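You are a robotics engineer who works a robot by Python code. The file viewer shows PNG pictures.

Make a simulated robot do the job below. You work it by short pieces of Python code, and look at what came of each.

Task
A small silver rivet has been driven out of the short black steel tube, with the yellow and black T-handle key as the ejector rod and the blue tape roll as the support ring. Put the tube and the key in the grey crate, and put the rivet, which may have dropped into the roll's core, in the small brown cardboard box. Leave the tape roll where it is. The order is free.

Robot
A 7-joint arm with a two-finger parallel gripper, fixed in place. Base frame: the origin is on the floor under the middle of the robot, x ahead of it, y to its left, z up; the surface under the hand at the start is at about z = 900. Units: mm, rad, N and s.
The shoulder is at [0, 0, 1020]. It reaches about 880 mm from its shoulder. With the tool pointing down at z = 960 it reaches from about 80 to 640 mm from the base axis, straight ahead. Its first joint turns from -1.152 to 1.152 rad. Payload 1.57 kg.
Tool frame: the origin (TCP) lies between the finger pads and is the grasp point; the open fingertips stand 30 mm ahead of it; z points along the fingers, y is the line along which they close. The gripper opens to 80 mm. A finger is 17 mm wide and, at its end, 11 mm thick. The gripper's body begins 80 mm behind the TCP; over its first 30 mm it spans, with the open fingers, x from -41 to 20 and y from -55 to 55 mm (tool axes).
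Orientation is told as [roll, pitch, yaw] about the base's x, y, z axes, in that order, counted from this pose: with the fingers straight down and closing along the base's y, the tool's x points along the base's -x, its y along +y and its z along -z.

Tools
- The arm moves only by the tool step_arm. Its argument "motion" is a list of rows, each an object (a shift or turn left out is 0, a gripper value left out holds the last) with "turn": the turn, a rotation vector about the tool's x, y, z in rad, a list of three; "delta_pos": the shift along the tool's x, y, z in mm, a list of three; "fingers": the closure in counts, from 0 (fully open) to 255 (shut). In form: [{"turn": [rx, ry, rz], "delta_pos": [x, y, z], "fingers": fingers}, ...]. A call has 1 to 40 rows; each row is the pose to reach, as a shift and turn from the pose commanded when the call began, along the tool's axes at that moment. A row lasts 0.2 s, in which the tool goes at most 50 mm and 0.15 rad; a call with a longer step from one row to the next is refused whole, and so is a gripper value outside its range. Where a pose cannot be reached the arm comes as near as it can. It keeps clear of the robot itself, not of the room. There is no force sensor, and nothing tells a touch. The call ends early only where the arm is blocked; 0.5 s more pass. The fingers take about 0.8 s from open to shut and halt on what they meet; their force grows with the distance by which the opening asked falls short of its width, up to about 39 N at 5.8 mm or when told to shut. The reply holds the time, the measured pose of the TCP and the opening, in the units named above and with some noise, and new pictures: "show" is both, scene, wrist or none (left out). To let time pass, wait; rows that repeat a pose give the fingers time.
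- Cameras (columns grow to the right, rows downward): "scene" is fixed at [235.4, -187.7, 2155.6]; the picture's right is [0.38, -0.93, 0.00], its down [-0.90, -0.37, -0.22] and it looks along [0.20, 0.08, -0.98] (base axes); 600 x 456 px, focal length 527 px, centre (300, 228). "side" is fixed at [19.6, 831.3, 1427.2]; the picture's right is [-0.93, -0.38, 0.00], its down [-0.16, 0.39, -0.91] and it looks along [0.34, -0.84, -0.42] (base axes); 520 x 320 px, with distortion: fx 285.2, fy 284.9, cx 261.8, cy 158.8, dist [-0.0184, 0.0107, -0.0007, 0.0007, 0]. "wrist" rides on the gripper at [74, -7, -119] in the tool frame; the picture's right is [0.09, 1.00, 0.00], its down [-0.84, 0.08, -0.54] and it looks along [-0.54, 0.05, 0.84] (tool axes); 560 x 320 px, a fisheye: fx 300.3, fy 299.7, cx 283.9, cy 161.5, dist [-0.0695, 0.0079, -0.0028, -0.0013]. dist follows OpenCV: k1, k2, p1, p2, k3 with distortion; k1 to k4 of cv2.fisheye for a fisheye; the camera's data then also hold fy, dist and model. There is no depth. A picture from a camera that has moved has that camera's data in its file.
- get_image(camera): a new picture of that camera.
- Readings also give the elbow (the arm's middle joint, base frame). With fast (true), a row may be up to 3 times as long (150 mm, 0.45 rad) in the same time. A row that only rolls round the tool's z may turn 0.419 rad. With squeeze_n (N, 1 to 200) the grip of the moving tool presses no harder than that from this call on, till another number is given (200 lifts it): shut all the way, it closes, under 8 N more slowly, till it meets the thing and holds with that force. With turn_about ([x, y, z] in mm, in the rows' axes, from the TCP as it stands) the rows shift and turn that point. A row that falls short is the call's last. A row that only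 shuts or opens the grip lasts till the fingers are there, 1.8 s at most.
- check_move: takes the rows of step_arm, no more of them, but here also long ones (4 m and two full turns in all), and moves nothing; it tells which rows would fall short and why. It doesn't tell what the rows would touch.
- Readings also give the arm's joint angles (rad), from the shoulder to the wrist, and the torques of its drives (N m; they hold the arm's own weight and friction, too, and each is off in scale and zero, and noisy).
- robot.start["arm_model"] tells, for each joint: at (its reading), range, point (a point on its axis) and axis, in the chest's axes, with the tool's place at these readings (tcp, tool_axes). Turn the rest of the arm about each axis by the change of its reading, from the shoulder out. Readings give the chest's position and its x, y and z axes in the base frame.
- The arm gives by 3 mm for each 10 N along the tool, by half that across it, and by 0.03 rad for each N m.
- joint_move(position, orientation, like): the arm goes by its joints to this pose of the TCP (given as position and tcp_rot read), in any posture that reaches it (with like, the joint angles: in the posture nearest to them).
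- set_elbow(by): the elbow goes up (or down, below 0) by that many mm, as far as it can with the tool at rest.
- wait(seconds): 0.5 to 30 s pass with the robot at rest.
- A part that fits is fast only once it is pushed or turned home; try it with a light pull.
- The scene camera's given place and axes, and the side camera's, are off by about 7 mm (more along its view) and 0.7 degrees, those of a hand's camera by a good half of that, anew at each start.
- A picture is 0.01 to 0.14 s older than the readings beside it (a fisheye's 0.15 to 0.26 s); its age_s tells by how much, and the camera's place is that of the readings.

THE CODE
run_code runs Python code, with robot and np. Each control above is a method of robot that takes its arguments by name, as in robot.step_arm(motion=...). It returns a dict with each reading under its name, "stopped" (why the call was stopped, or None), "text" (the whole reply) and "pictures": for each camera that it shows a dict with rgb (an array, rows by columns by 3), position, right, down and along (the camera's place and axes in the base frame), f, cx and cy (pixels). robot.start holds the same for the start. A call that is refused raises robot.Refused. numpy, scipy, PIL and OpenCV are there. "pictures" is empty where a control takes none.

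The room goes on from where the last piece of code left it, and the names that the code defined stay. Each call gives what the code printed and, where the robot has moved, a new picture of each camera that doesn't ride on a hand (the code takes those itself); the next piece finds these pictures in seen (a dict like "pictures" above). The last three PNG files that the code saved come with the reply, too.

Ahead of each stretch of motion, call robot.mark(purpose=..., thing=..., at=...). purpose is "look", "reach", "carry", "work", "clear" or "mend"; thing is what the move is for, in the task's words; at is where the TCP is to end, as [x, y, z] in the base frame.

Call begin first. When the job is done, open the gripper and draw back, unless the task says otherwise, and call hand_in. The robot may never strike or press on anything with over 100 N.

Request:
begin()

```text
The code runs in /workdir/runs/start0.
t: 0.0
position: [204.8, 242.5, 1260.5]
tcp_rot: [0.001, -0.001, 0.0]
grip_width: 80.4
joint angles: [-0.869, 0.044, -0.019, 1.319, 0.0, 1.798, 0.869]
joint torques: [0.22, -4.51, -5.19, -3.99, 0.01, -0.01, -0.03]
elbow: [25.5, 30.7, 1385.9]
chest position: [1.2, 0.1, 1019.9]
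chest axes: [[1.0, 0.0, 0.0], [0.0, 1.0, 0.0], [0.0, 0.0, 1.0]]
at 0 s; pictures: scene, side
```

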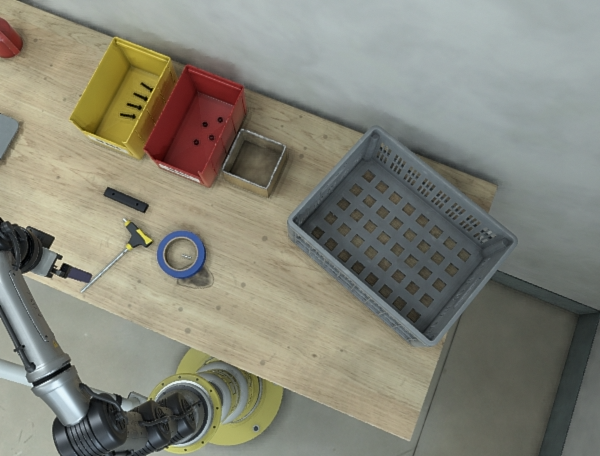

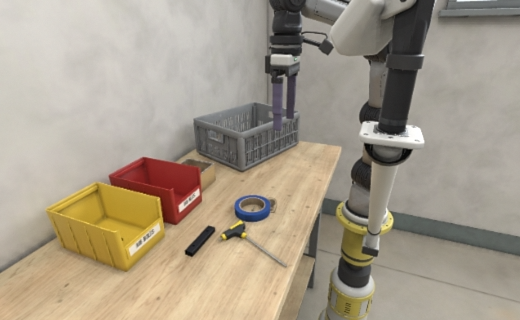

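```python
import cv2, json
from PIL import Image
print({k:(v if k!='pictures' else list(v.keys())) for k,v in robot.start.items()})
P0=robot.start['pictures']
for k,v in P0.items():
    print(k,{a:b for a,b in v.items() if a!='rgb'})
def crop(rgb,x0,y0,x1,y1,s,name):
    im=Image.fromarray(rgb).crop((x0,y0,x1,y1)).resize((int((x1-x0)*s),int((y1-y0)*s)),Image.BICUBIC)
    im.save(name)
crop(P0['scene']['rgb'],60,160,240,310,6,'a.png')
crop(P0['side']['rgb'],160,140,310,290,6,'b.png')
w=robot.get_image(camera='wrist')
print(w['text'])
v=w['pictures']['wrist'];print({a:b for a,b in v.items() if a!='rgb'})
crop(v['rgb'],0,0,560,320,2,'c.png')
```

```text
{'stopped': None, 'text': 't: 0.0\nposition: [204.8, 242.5, 1260.5]\ntcp_rot: [0.001, -0.001, 0.0]\ngrip_width: 80.4\njoint angles: [-0.869, 0.044, -0.019, 1.319, 0.0, 1.798, 0.869]\njoint torques: [0.22, -4.51, -5.19, -3.99, 0.01, -0.01, -0.03]\nelbow: [25.5, 30.7, 1385.9]\nchest position: [1.2, 0.1, 1019.9]\nchest axes: [[1.0, 0.0, 0.0], [0.0, 1.0, 0.0], [0.0, 0.0, 1.0]]', 't': 0.0, 'position': [204.8, 242.5, 1260.5], 'tcp_rot': [0.001, -0.001, 0.0], 'grip_width': 80.4, 'joint angles': [-0.869, 0.044, -0.019, 1.319, 0.0, 1.798, 0.869], 'joint torques': [0.22, -4.51, -5.19, -3.99, 0.01, -0.01, -0.03], 'elbow': [25.5, 30.7, 1385.9], 'chest position': [1.2, 0.1, 1019.9], 'chest axes': [[1.0, 0.0, 0.0], [0.0, 1.0, 0.0], [0.0, 0.0, 1.0]], 'pictures': ['scene', 'wrist', 'side'], 'arm_model': {'at': [-0.8697, 0.04311, -0.01937, 1.31999, 0.0, 1.79786, 0.8697], 'range': [[-1.11701, 1.11701], [-1.46608, 2.05949], [-0.45379, 1.65806], [0.03491, 2.56563], [-2.86234, 2.86234], [-2.00713, 2.00713], [-3.00197, 3.00197]], 'point': [[0.0, 0.0, -118.0], [0.0, 0.0, 0.0], [5.1, 6.1, 184.6], [26.4, 31.3, 368.7], [80.7, 95.6, 417.5], [204.8, 242.6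, 462.0], [204.8, 242.6, 396.0]], 'axis': [[0.0, 0.0, -1.0], [-0.7641, 0.6451, 0.0], [-0.7641, 0.6451, 0.0], [-0.7641, 0.6451, 0.0], [0.6285, 0.7445, 0.2252], [-0.7641, 0.6451, -0.0001], [0.0001, 0.0, -1.0]], 'slides': [False, False, False, False, False, False, False], 'tcp': [204.8, 242.6, 241.0], 'tool_axes': [[-1.0, 0.0, -0.0001], [0.0, 1.0, 0.0], [0.0001, 0.0, -1.0]]}}
scene {'position': array([ 235.4, -187.7, 2155.6]), 'right': array([ 0.3785, -0.9256,  0.    ]), 'down': array([-0.9031, -0.3693, -0.2189]), 'along': array([ 0.2026,  0.0829, -0.9757]), 'f': 526.6, 'cx': 300.0, 'cy': 228.0, 'age_s': 0.027}
wrist {'position': array([ 131.7,  236.1, 1380.5]), 'right': array([-0.0924,  0.9957, -0.0015]), 'down': array([0.8365, 0.0784, 0.5423]), 'along': array([ 0.5401,  0.0488, -0.8402]), 'f': 300.3, 'cx': 283.9, 'cy': 161.5, 'fy': 299.7, 'dist': array([-0.0695,  0.0079, -0.0028, -0.0013]), 'model': 'fisheye', 'age_s': 0.241}
side {'position': array([  19.6,  831.3, 1427.2]), 'right': array([-0.9269, -0.3754,  0.    ]), 'down': array([-0.1564,  0.386 , -0.9091]), 'along': array([ 0.3413, -0.8426, -0.4165]), 'f': 285.2, 'cx': 261.8, 'cy': 158.8, 'fy': 284.9, 'dist': array([-0.0184,  0.0107, -0.0007,  0.0007,  0.    ]), 'model': 'radial', 'age_s': 0.053}
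taken
{'position': array([ 131.7,  236.1, 1380.5]), 'right': array([-0.0924,  0.9957, -0.0015]), 'down': array([0.8365, 0.0784, 0.5423]), 'along': array([ 0.5401,  0.0488, -0.8402]), 'f': 300.3, 'cx': 283.9, 'cy': 161.5, 'fy': 299.7, 'dist': array([-0.0695,  0.0079, -0.0028, -0.0013]), 'model': 'fisheye', 'age_s': 0.241}
at 0 s; pictures: a.png, b.png, c.png
```

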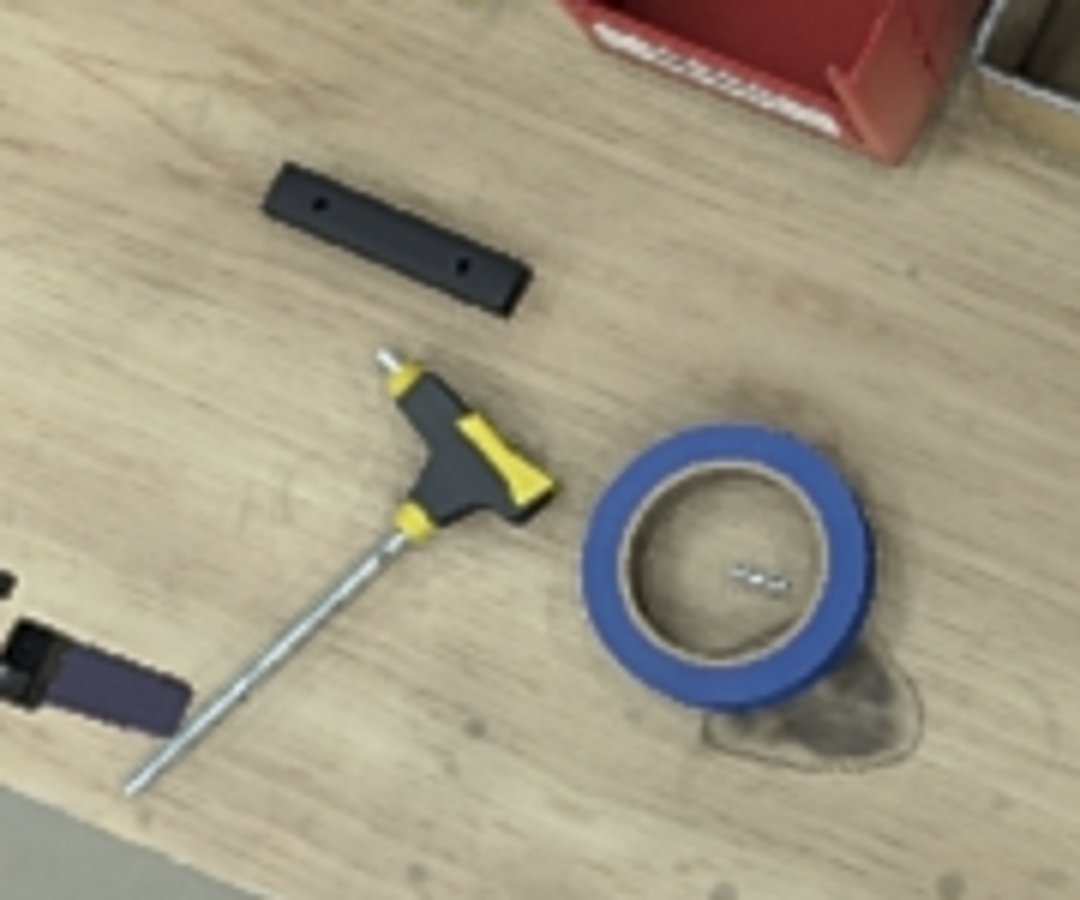

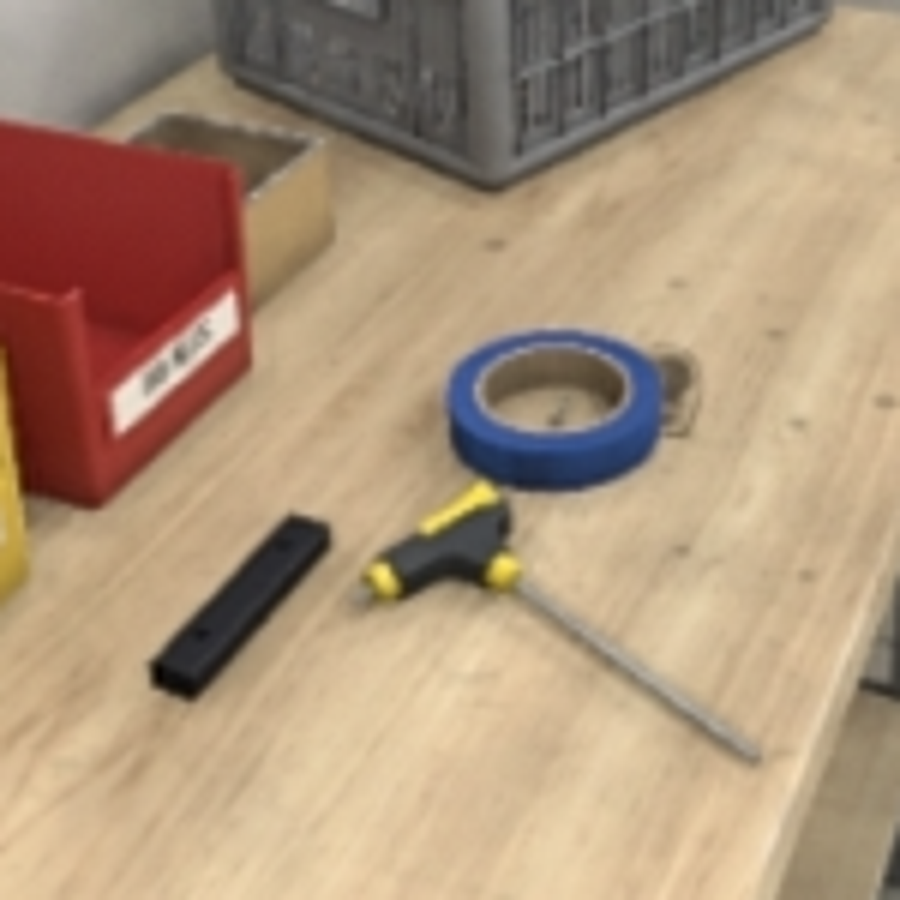

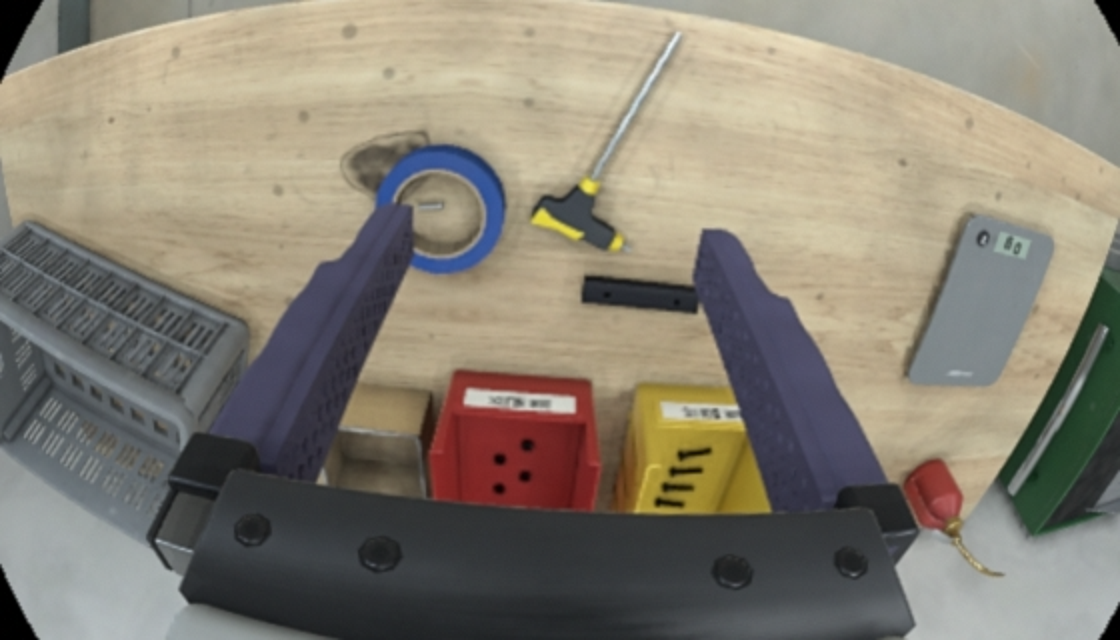

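```python
from scipy.spatial.transform import Rotation as Rot
def ray(c,u,v):
    fy=c.get('fy',c['f'])
    x=(u-c['cx'])/c['f']; y=(v-c['cy'])/fy
    m=c.get('model')
    K=np.array([[c['f'],0,c['cx']],[0,fy,c['cy']],[0,0,1.]])
    if m=='fisheye':
        k=c['dist']; rd=np.hypot(x,y); th=rd
        for i in range(30):
            th=rd/(1+k[0]*th**2+k[1]*th**4+k[2]*th**6+k[3]*th**8)
        s=np.sin(th)/max(rd,1e-9); d=np.array([x*s,y*s,np.cos(th)])
    elif m=='radial':
        p=cv2.undistortPoints(np.array([[[u,v]]],float),K,np.array(c['dist'],float))[0,0]; d=np.array([p[0],p[1],1])
    else: d=np.array([x,y,1.])
    R=np.array([c['right'],c['down'],c['along']]).T
    d=R@d
    return np.array(c['position'],float),d/np.linalg.norm(d)
def onz(c,u,v,z):
    o,d=ray(c,u,v); return o+d*(z-o[2])/d[2]
def proj(c,p):
    R=np.array([c['right'],c['down'],c['along']]); q=R@(np.array(p,float)-c['position'])
    fy=c.get('fy',c['f']); m=c.get('model')
    if m=='fisheye':
        k=c['dist']; r=np.hypot(q[0],q[1]); th=np.arctan2(r,q[2]); rd=th*(1+k[0]*th**2+k[1]*th**4+k[2]*th**6+k[3]*th**8)
        x,y=q[0]*rd/r,q[1]*rd/r
    elif m=='radial':
        k=c['dist']; x,y=q[0]/q[2],q[1]/q[2]; r2=x*x+y*y; g=1+k[0]*r2+k[1]*r2*r2
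        x,y=x*g+2*k[2]*x*y+k[3]*(r2+2*x*x), y*g+k[2]*(r2+2*y*y)+2*k[3]*x*y
    else: x,y=q[0]/q[2],q[1]/q[2]
    return np.array([c['cx']+c['f']*x,c['cy']+fy*y])
def tri(*obs):
    A=np.zeros((3,3));b=np.zeros(3);rs=[ray(*o) for o in obs]
    for o,d in rs:
        M=np.eye(3)-np.outer(d,d);A+=M;b+=M@o
    p=np.linalg.solve(A,b)
    return p.round(1),[round(float(np.linalg.norm(np.cross(p-o,d))),1) for o,d in rs]
S=P0['scene'];D=P0['side'];W0=v
def s_(x,y): return (S,60+x/6-.5,160+y/6-.5)
def d_(x,y): return (D,160+x/6-.5,140+y/6-.5)
def w_(x,y): return (W0,x/2-.5,y/2-.5)
pts={'keytip':[s_(128,795),d_(758,760),w_(679,33)],
'collar':[s_(413,520),d_(503,570),w_(590,186)],
'collar2':[s_(404,380),d_(381,580),w_(617,243)],
'hole_l':[s_(319,204),d_(201,634),w_(675,297)],
'hole_r':[s_(462,266),d_(284,544),w_(606,292)],
'rivet':[s_(760,579),d_(560,412),w_(428,206)],
'roll':[s_(723,564),d_(553,388),w_(441,212)]}
for k,o in pts.items():
    print(k,tri(*o),'sd',tri(*o[:2]),[onz(*x,910).round(1) for x in o])
crop(P0['scene']['rgb'],200,100,540,370,3.5,'a.png')
crop(P0['side']['rgb'],160,80,320,200,6,'b.png')
crop(W0['rgb'],170,0,380,170,5,'c.png')
```

```text
keytip (array([157.4, 331.8, 908.9]), [6.8, 2.7, 7.8]) sd (array([156.4, 337.7, 912.3]), [1.3, 1.3]) [array([155. , 338.3, 910. ]), array([158.3, 335.8, 910. ]), array([158. , 323.7, 910. ])]
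collar (array([296.3, 274.8, 917.5]), [5.4, 3.0, 7.2]) sd (array([296.3, 279.9, 919.8]), [0.5, 0.5]) [array([296.3, 283.4, 910. ]), array([302.2, 269.4, 910. ]), array([296.9, 268.3, 910. ])]
collar2 (array([345.3, 303. , 918. ]), [5.8, 1.7, 6.9]) sd (array([344.9, 307.8, 920.6]), [0.9, 0.9]) [array([346.7, 312.4, 910. ]), array([350.8, 296.7, 910. ]), array([347. , 297.2, 910. ])]
hole_l (array([397.2, 365.1, 918.2]), [8.2, 2.7, 10.1]) sd (array([397.2, 370.8, 923.8]), [1.2, 1.2]) [array([400.1, 377.7, 910. ]), array([406.3, 358. , 910. ]), array([395.6, 357.7, 910. ])]
hole_r (array([395.9, 300.5, 919.9]), [6.9, 2.6, 8.8]) sd (array([396.1, 305.9, 923.8]), [0.8, 0.8]) [array([398.6, 311.8, 910. ]), array([405.5, 291.4, 910. ]), array([396.7, 293.7, 910. ])]
rivet (array([327.1, 139.5, 910.8]), [4.7, 3.8, 7.4]) sd (array([327.7, 144.5, 911. ]), [0.6, 0.6]) [array([327.2, 144.5, 910. ]), array([328.9, 143.3, 910. ]), array([325.4, 132.2, 910. ])]
roll (array([325. , 151.9, 931.6]), [2.7, 3.4, 5.4]) sd (array([326.4, 154.8, 932.6]), [1.0, 1.0]) [array([327.1, 160.8, 910. ]), array([341.5, 124. , 910. ]), array([330.4, 143.8, 910. ])]
at 0 s; pictures: a.png, b.png, c.png
```

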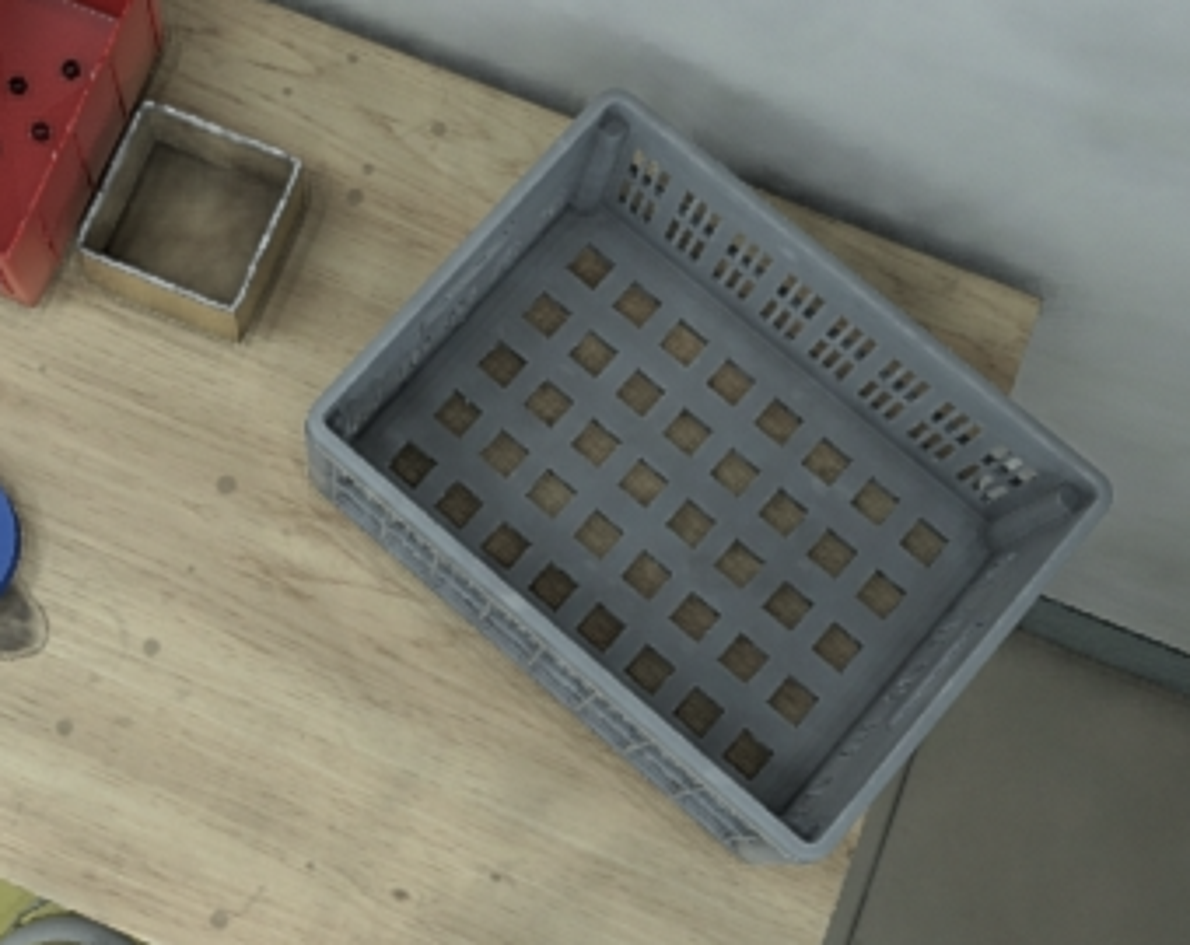

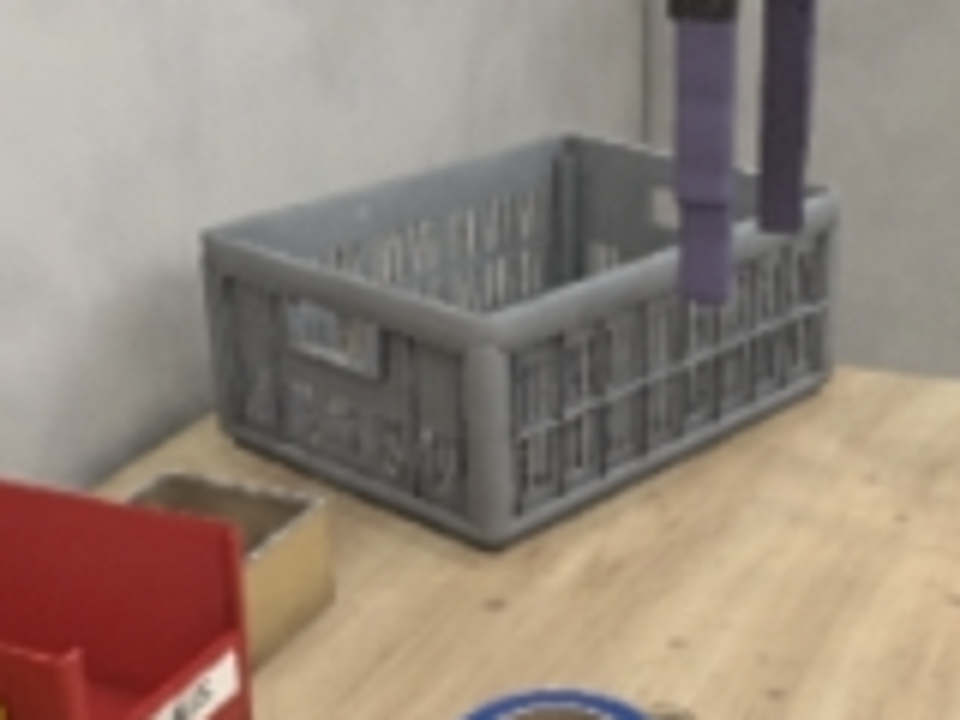

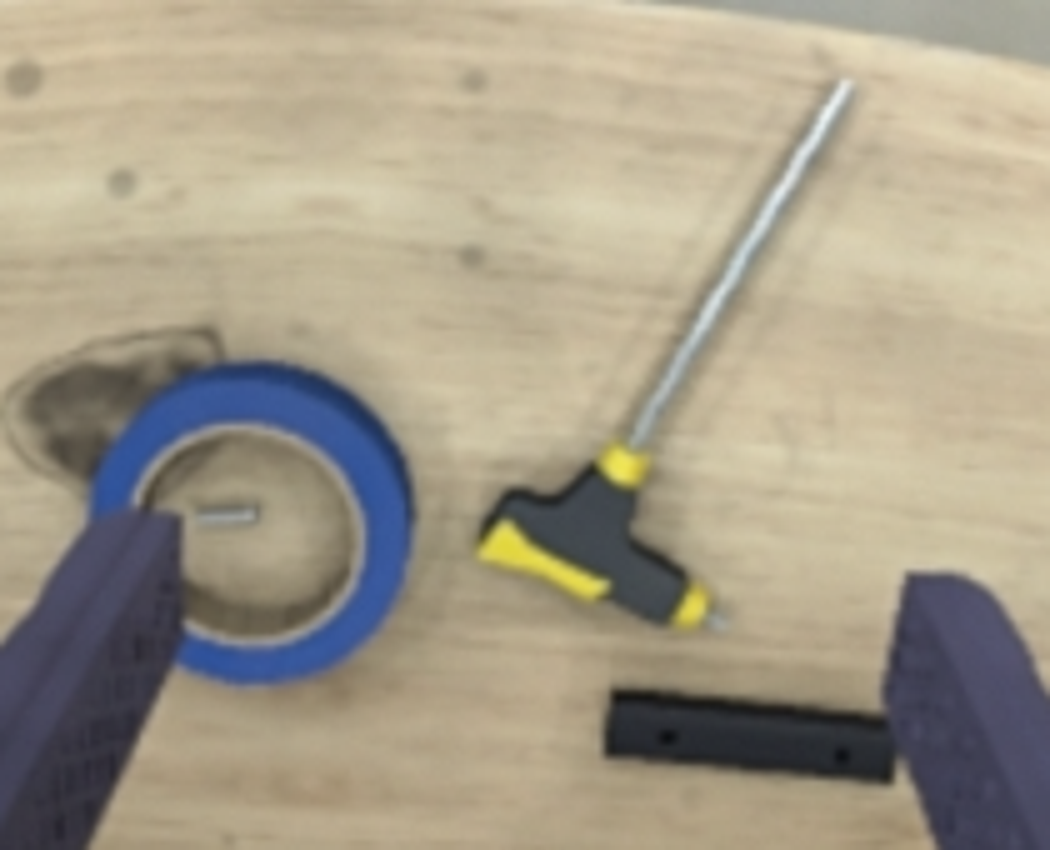

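```python
def s2(x,y): return (S,200+x/3.5-.5,100+y/3.5-.5)
def d2(x,y): return (D,160+x/6-.5,80+y/6-.5)
cr={'A':[s2(315,420),d2(488,322)],'B':[s2(612,97),d2(207,235)],'C':[s2(1103,492),d2(565,139)],'D':[s2(812,855),d2(833,191)],
'box_nr':[s2(235,310),d2(322,503)],'box_fr':[s2(299,161),d2(170,477)],'box_nr_bot':[s2(238,342),d2(333,600)],'knot':[s2(226,484),d2(494,603)]}
for k,o in cr.items(): print(k,tri(*o))
for p in [(80,247),(148,104),(299,161),(235,310)]: print('box',onz(*s2(*p),970).round(0))
for p in [(590,265),(923,541),(746,754),(411,464)]: print('floor',onz(*s2(*p),910).round(0))
for p in [(287,163),(532,270),(508,317),(262,208)]: print('tube',onz(*s_(*p),922).round(1))
for p in [(582,565),(876,565),(728,423),(728,710),(630,565),(820,565)]: print('roll',onz(*s_(*p),932).round(1))
for p in [(730,572),(790,586)]: print('rivet',onz(*s_(*p),910).round(1))
R0=np.diag([-1.,1,-1])
def Rof(r): return Rot.from_euler('xyz',r['tcp_rot']).as_matrix()@R0
p0=np.array(robot.start['position'])
for sy in (-1,1):
    for x in (-8.5,8.5):
        for y in (40.2,51.2):
            print(sy,x,y,((proj(W0,p0+Rof(robot.start)@np.array([x,sy*y,30]))+.5-[170,0])*5).round(0))
print(Rof(robot.start).T@(W0['position']-p0))
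```

```text
A (array([ 468.5,  -68.3, 1072.9]), [0.4, 0.4])
B (array([ 734.6, -160.3, 1072.8]), [1.9, 1.9])
C (array([ 609.7, -520.9, 1073.4]), [3.3, 3.3])
D (array([ 343.2, -428.3, 1077.8]), [4.2, 4.2])
box_nr (array([540.1,  21.2, 975.1]), [0.6, 0.6])
box_fr (array([653. ,  21.9, 973.9]), [0.8, 0.8])
box_nr_bot (array([536.8,  22. , 908.4]), [0.9, 0.9])
knot (array([440. , -10.3, 909.8]), [1.2, 1.2])
box [542. 136. 970.]
box [654. 135. 970.]
box [655.  23. 970.]
box [541.  22. 970.]
floor [ 682. -187.  910.]
floor [ 583. -468.  910.]
floor [ 401. -404.  910.]
floor [ 500. -124.  910.]
tube [409.1 392.1 922. ]
tube [406.2 280.  922. ]
tube [384.9 280.4 922. ]
tube [388.2 392.9 922. ]
roll [304.2 205.7 932. ]
roll [347.9  98.9 932. ]
roll [377.6 176.9 932. ]
roll [274.1 128.4 932. ]
roll [311.3 188.3 932. ]
roll [339.5 119.2 932. ]
rivet [325.2 156.8 910. ]
rivet [329.2 132.3 910. ]
-1 -8.5 40.2 [217. 674.]
-1 -8.5 51.2 [126. 668.]
-1 8.5 40.2 [214. 539.]
-1 8.5 51.2 [120. 534.]
1 -8.5 40.2 [906. 730.]
1 -8.5 51.2 [993. 739.]
1 8.5 40.2 [934. 600.]
1 8.5 51.2 [1025.  611.]
[  72.97996347   -6.27992378 -120.07937995]
at 0 s; pictures: none, as the robot has not moved
```

```python
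def Ryaw(y): return Rot.from_euler('z',y).as_matrix()@R0
cmd={'p':np.array([204.8,242.6,1260.7]),'yaw':0.0,'w':80.0}
def cnt(w): return float(np.clip(round(255*(1-w/80.)),0,255))
def plan(wps,v=42.,acc=14.,blend=40.,vend=None,wr=(0.,1.)):
    """wps: list of (pos,yaw,width or None). Rounded corners, eased speed. v in mm per row"""
    P=[np.r_[cmd['p'],cmd['yaw'],cmd['w']]]
    for p,y,w in wps: P.append(np.r_[p,y,P[-1][4] if w is None else w])
    P=np.array(P,float)
    def L(a,b): return max(np.linalg.norm(a[:3]-b[:3]),abs(a[3]-b[3])*310.,1e-6)
    pts=[P[0]]
    for i in range(1,len(P)-1):
        b=blend[i-1] if hasattr(blend,'__len__') else blend
        l0,l1=L(P[i-1],P[i]),L(P[i],P[i+1])
        a=P[i]+(P[i-1]-P[i])*min(b/l0,.5 if i>1 else .9); c=P[i]+(P[i+1]-P[i])*min(b/l1,.5 if i<len(P)-2 else .9)
        for t in np.linspace(0,1,15): pts.append((1-t)**2*a+2*t*(1-t)*P[i]+t*t*c)
    pts.append(P[-1]); pts=np.array(pts)
    s=np.r_[0,np.cumsum([L(a,b) for a,b in zip(pts[:-1],pts[1:])])]
    g=np.linspace(0,s[-1],2000); 
    dec=acc if vend is None else vend
    sp=np.minimum(v,np.minimum(np.sqrt(2*acc*(g+.2)),np.sqrt(2*dec*(s[-1]-g+.2))))
    T=np.r_[0,np.cumsum(np.diff(g)/(.5*(sp[1:]+sp[:-1])))]
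    n=int(np.ceil(T[-1])); ss=np.interp(np.arange(1,n+1)*T[-1]/n,T,g)
    Q=np.array([np.interp(ss,s,pts[:,k]) for k in range(5)]).T
    return Q
def rows_of(Q):
    Rc=Ryaw(cmd['yaw'])
    return [{'delta_pos':[float(x) for x in Rc.T@(q[:3]-cmd['p'])],'turn':[0.,0.,float(-(q[3]-cmd['yaw']))],'fingers':int(cnt(q[4]))} for q in Q]
LOG=[]
def run(Q,**kw):
    r=robot.step_arm(motion=rows_of(Q),**kw)
    cmd.update(p=Q[-1][:3].copy(),yaw=float(Q[-1][3]),w=float(Q[-1][4]))
    print(len(Q),'rows; cmd',cmd['p'].round(1),round(cmd['yaw'],3),'stopped',r['stopped']); print(r['text'])
    LOG.append(r); return r
SH={}
def snap(name,n=4,cam='wrist'):
    cs=[robot.get_image(camera=cam)['pictures'][cam] for i in range(n)]
    c=dict(cs[-1]); c['rgb']=np.mean([x['rgb'].astype(float) for x in cs],0).round().astype(np.uint8)
    for k in ('position','right','down','along'): c[k]=np.mean([x[k] for x in cs],0)
    c['cmd']={k:np.copy(x) for k,x in cmd.items()}; c['read']=LOG[-1] if LOG else robot.start
    SH[name]=c; return c
W0=snap('w0'); S0=snap('s0',cam='scene'); D0=snap('d0',cam='side')
yk=np.radians(-22.5)
Q=plan([([296,272,1020],yk,50)])
print(robot.check_move(motion=rows_of(Q))['text'])
robot.mark(purpose='reach',thing='T-handle key',at=[296,272,938])
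r=run(Q)
W1=snap('w1'); S1=snap('s1',cam='scene'); D1=snap('d1',cam='side')
crop(W1['rgb'],0,0,560,320,2.5,'a.png')
crop(D1['rgb'],160,60,340,290,4,'b.png')
```

```text
every row is in reach
9 rows; cmd [ 296.  272. 1020.] -0.393 stopped None
t: 2.5
position: [295.7, 270.3, 1018.2]
tcp_rot: [-0.002, -0.003, -0.396]
grip_width: 49.9
joint angles: [-0.744, 0.147, 0.302, 1.632, -0.003, 1.061, 1.14]
joint torques: [0.33, -6.72, -7.24, -4.14, 0.06, 0.05, -0.07]
elbow: [96.0, 91.9, 1358.9]
joints allow a turn about the tool's z of: [1.745, -4.014]
chest position: [1.2, 0.1, 1019.9]
chest axes: [[1.0, 0.0, 0.0], [0.0, 1.0, 0.0], [0.0, 0.0, 1.0]]
at 2 s; pictures: scene, side, a.png, b.png
```

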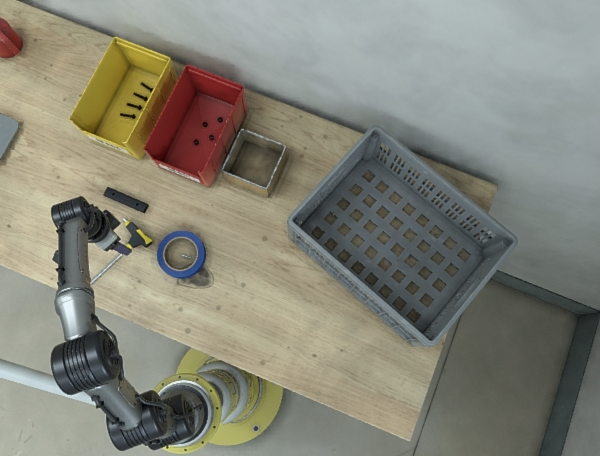

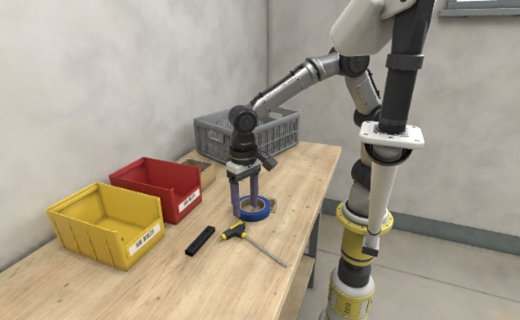

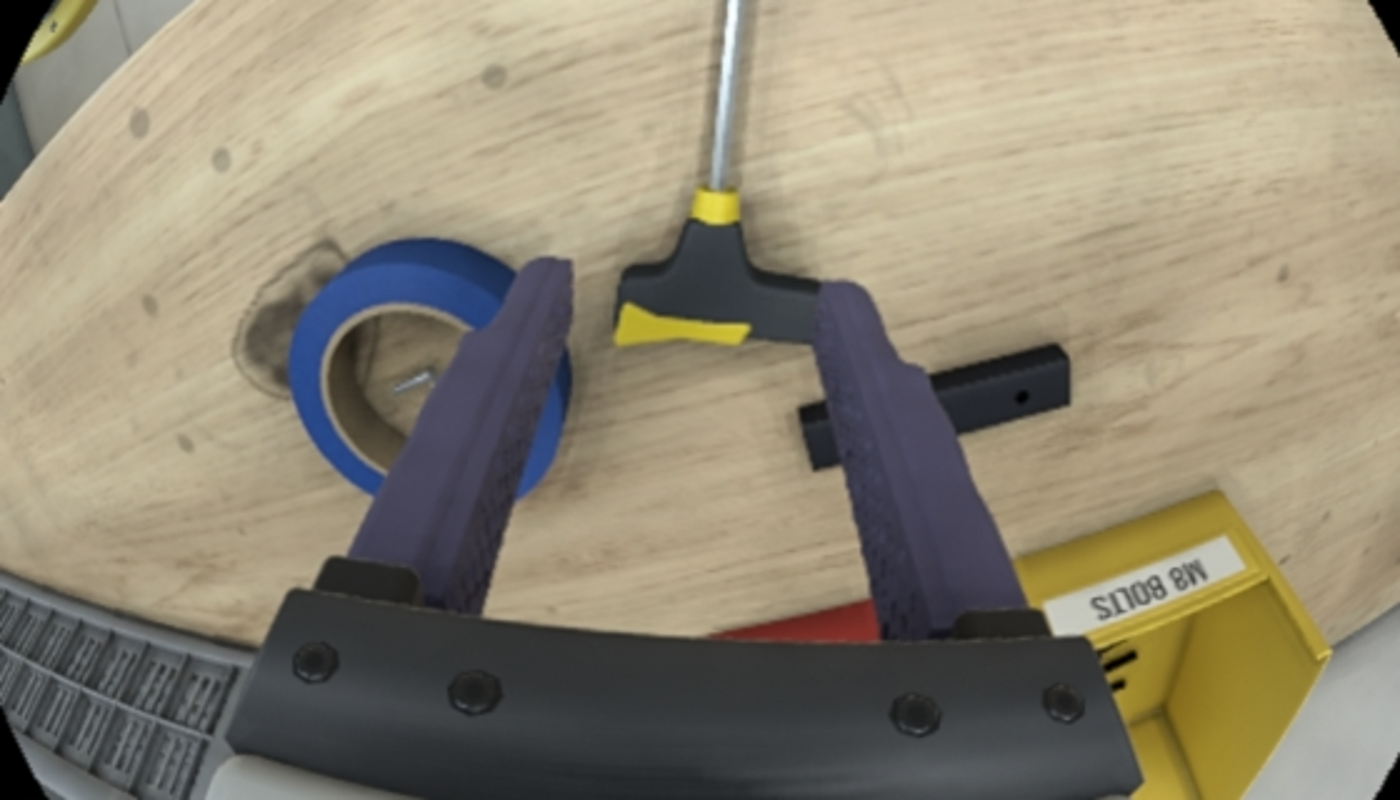

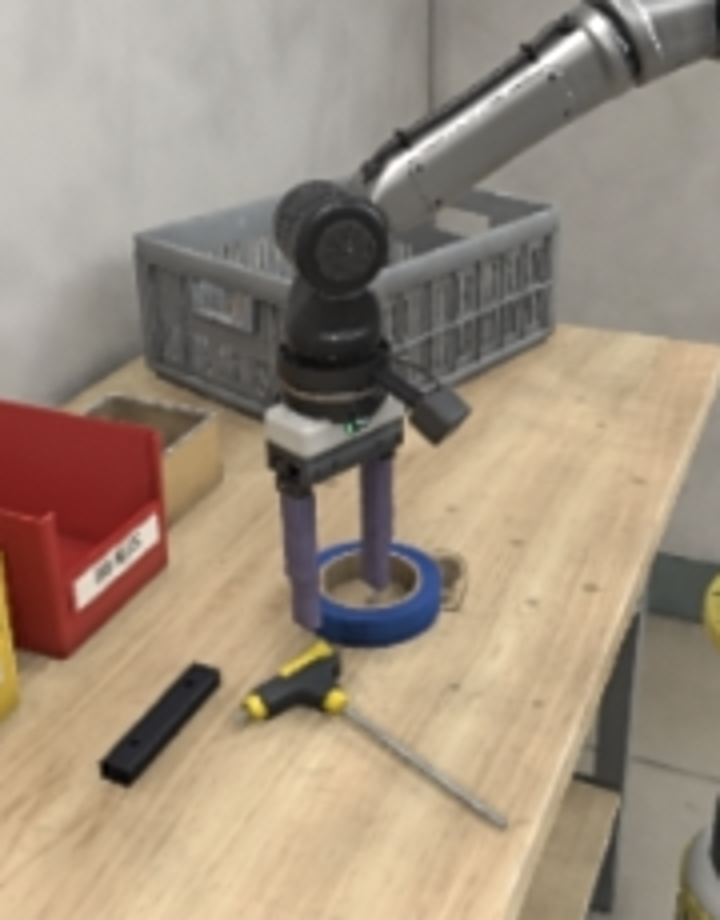

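```python
def projv(c,P):
    R=np.array([c['right'],c['down'],c['along']]); q=(P-c['position'])@R.T
    fy=c.get('fy',c['f']); m=c.get('model')
    if m=='fisheye':
        k=c['dist']; r=np.hypot(q[...,0],q[...,1])+1e-9; th=np.arctan2(r,q[...,2]); rd=th*(1+k[0]*th**2+k[1]*th**4+k[2]*th**6+k[3]*th**8)
        x,y=q[...,0]*rd/r,q[...,1]*rd/r
    elif m=='radial':
        k=c['dist']; x,y=q[...,0]/q[...,2],q[...,1]/q[...,2]; r2=x*x+y*y; g=1+k[0]*r2+k[1]*r2*r2
        x,y=x*g+2*k[2]*x*y+k[3]*(r2+2*x*x), y*g+k[2]*(r2+2*y*y)+2*k[3]*x*y
    else: x,y=q[...,0]/q[...,2],q[...,1]/q[...,2]
    return np.stack([c['cx']+c['f']*x,c['cy']+fy*y],-1)
def ortho(c,z,x0,x1,y0,y1,s=2.,grid=0):
    # rows = x (down = +x), cols = y (right = +y)
    xs=x0+np.arange(int((x1-x0)*s))/s; ys=y0+np.arange(int((y1-y0)*s))/s
    X,Y=np.meshgrid(xs,ys,indexing='ij'); uv=projv(c,np.stack([X,Y,np.full_like(X,z)],-1)).astype(np.float32)
    im=cv2.remap(c['rgb'],uv[...,0],uv[...,1],cv2.INTER_CUBIC)
    if grid:
        ov=im.copy()
        for x in range(int(np.ceil(x0/grid)*grid),int(x1),grid):
            cv2.line(ov,(0,int((x-x0)*s)),(im.shape[1],int((x-x0)*s)),(0,255,255),1)
        for y in range(int(np.ceil(y0/grid)*grid),int(y1),grid):
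            cv2.line(ov,(int((y-y0)*s),0),(int((y-y0)*s),im.shape[0]),(0,255,255),1)
        im=cv2.addWeighted(im,.7,ov,.3,0)
        for x in range(int(np.ceil(x0/grid)*grid),int(x1),grid): cv2.putText(im,str(x),(0,int((x-x0)*s)),0,.4,(255,0,0),1)
        for y in range(int(np.ceil(y0/grid)*grid),int(y1),grid): cv2.putText(im,str(y),(int((y-y0)*s),10),0,.4,(255,0,0),1)
    return im
ims=[ortho(c,903,130,480,0,500,1.5,50) for c in (W0,W1,S0,D0)]
Image.fromarray(np.vstack([np.hstack(ims[:2]),np.hstack(ims[2:])])).save('a.png')
crop(W1['rgb'],190,60,380,170,7,'b.png')
crop(W0['rgb'],180,80,380,170,7,'c.png')
for c in (W0,W1):
    r=c['read']; print(c['position'],r['position'],Rof(r).T@(c['position']-r['position']),Rof(r).T@c['along'],Rof(r).T@c['right'])
```

```text
[ 131.7  236.1 1380.5] [204.8, 242.5, 1260.5] [  72.97996347   -6.27992378 -120.07937995] [-0.53925953  0.04795924  0.84078806] [0.09240145 0.99569809 0.0024033 ]
[ 225.4  293.4 1137.2] [295.7, 270.3, 1018.2] [  73.41262853   -6.04299767 -119.20892648] [-0.5388432   0.05102104  0.84091995] [ 0.09242942  0.99570383 -0.00126869]
at 2 s; pictures: a.png, b.png, c.png
```

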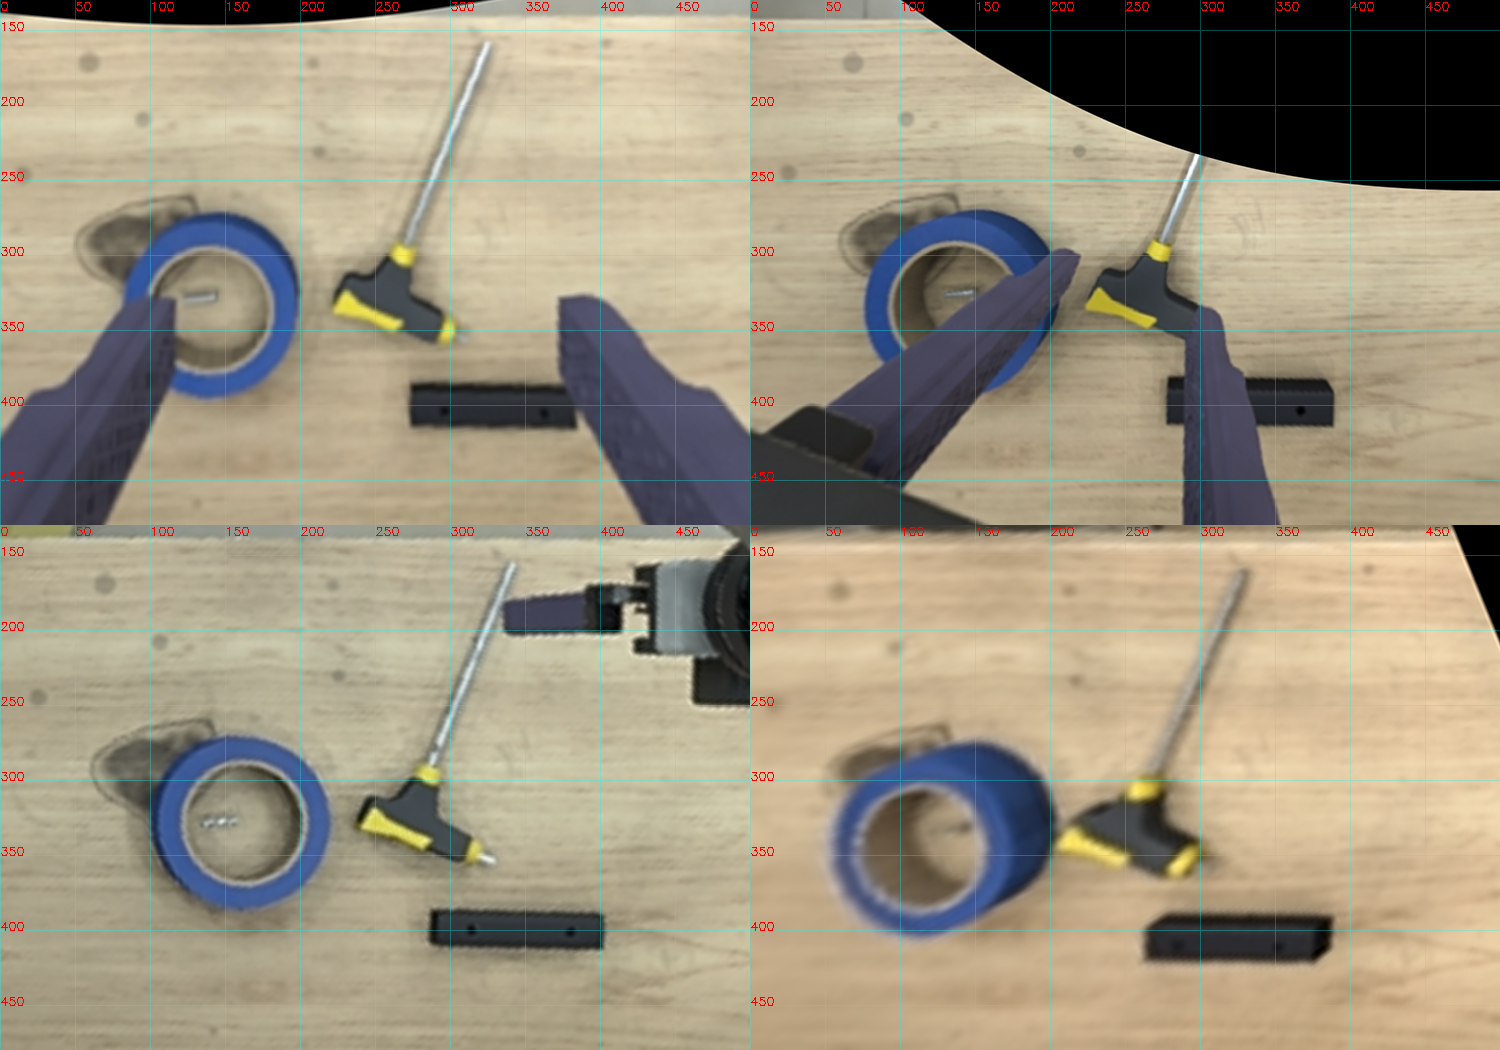

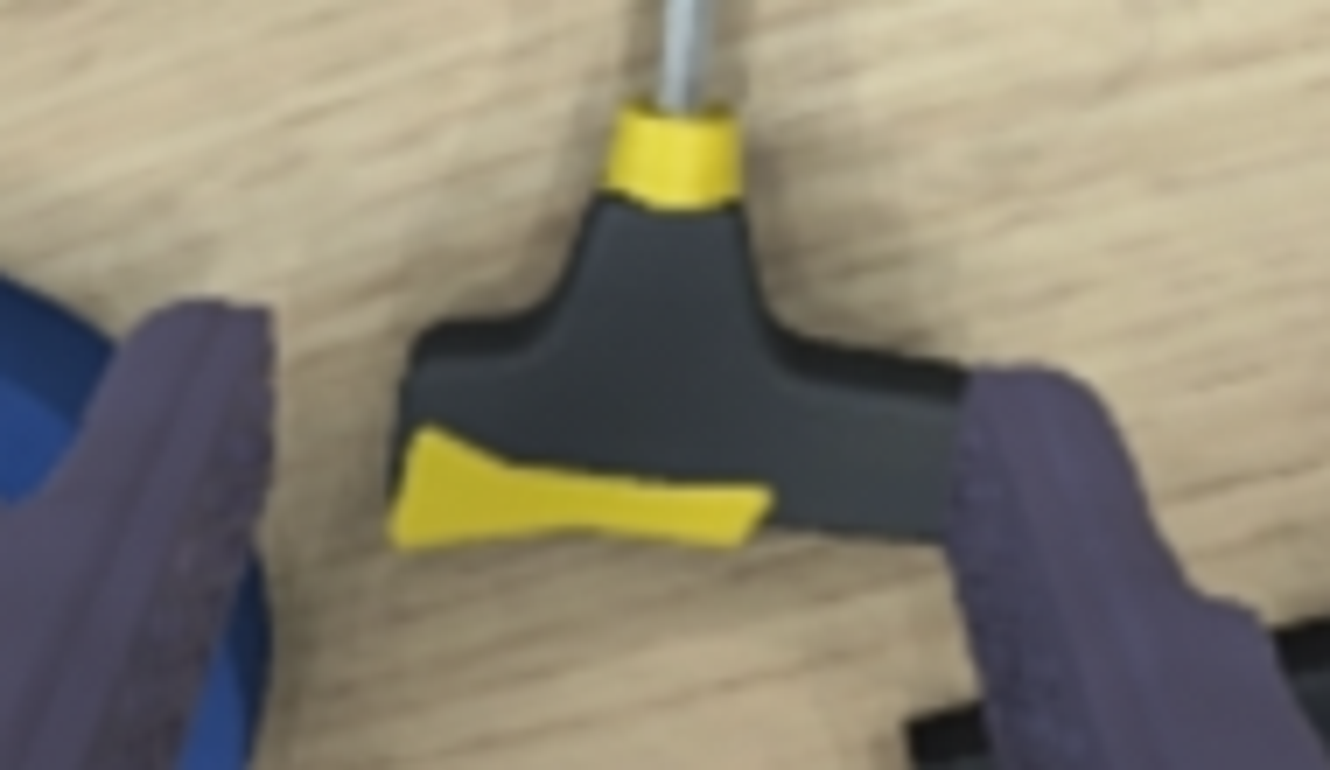

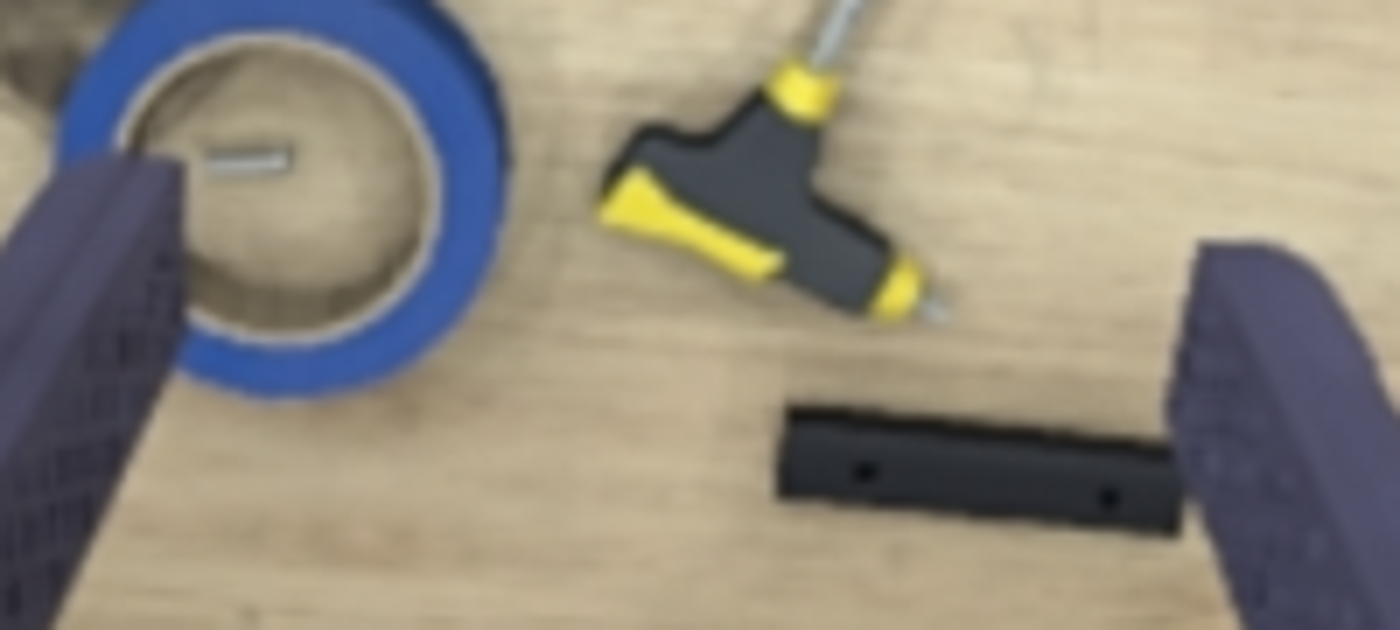

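```python
from scipy.optimize import least_squares
ims=[ortho(c,903,130,560,-250,560,1.6,50) for c in (S0,W0)]
Image.fromarray(np.vstack(ims)).save('a.png')
Image.fromarray(ortho(W1,903,130,560,-250,560,1.6,50)).save('b.png')
```

```text
at 2 s; pictures: a.png, b.png
```

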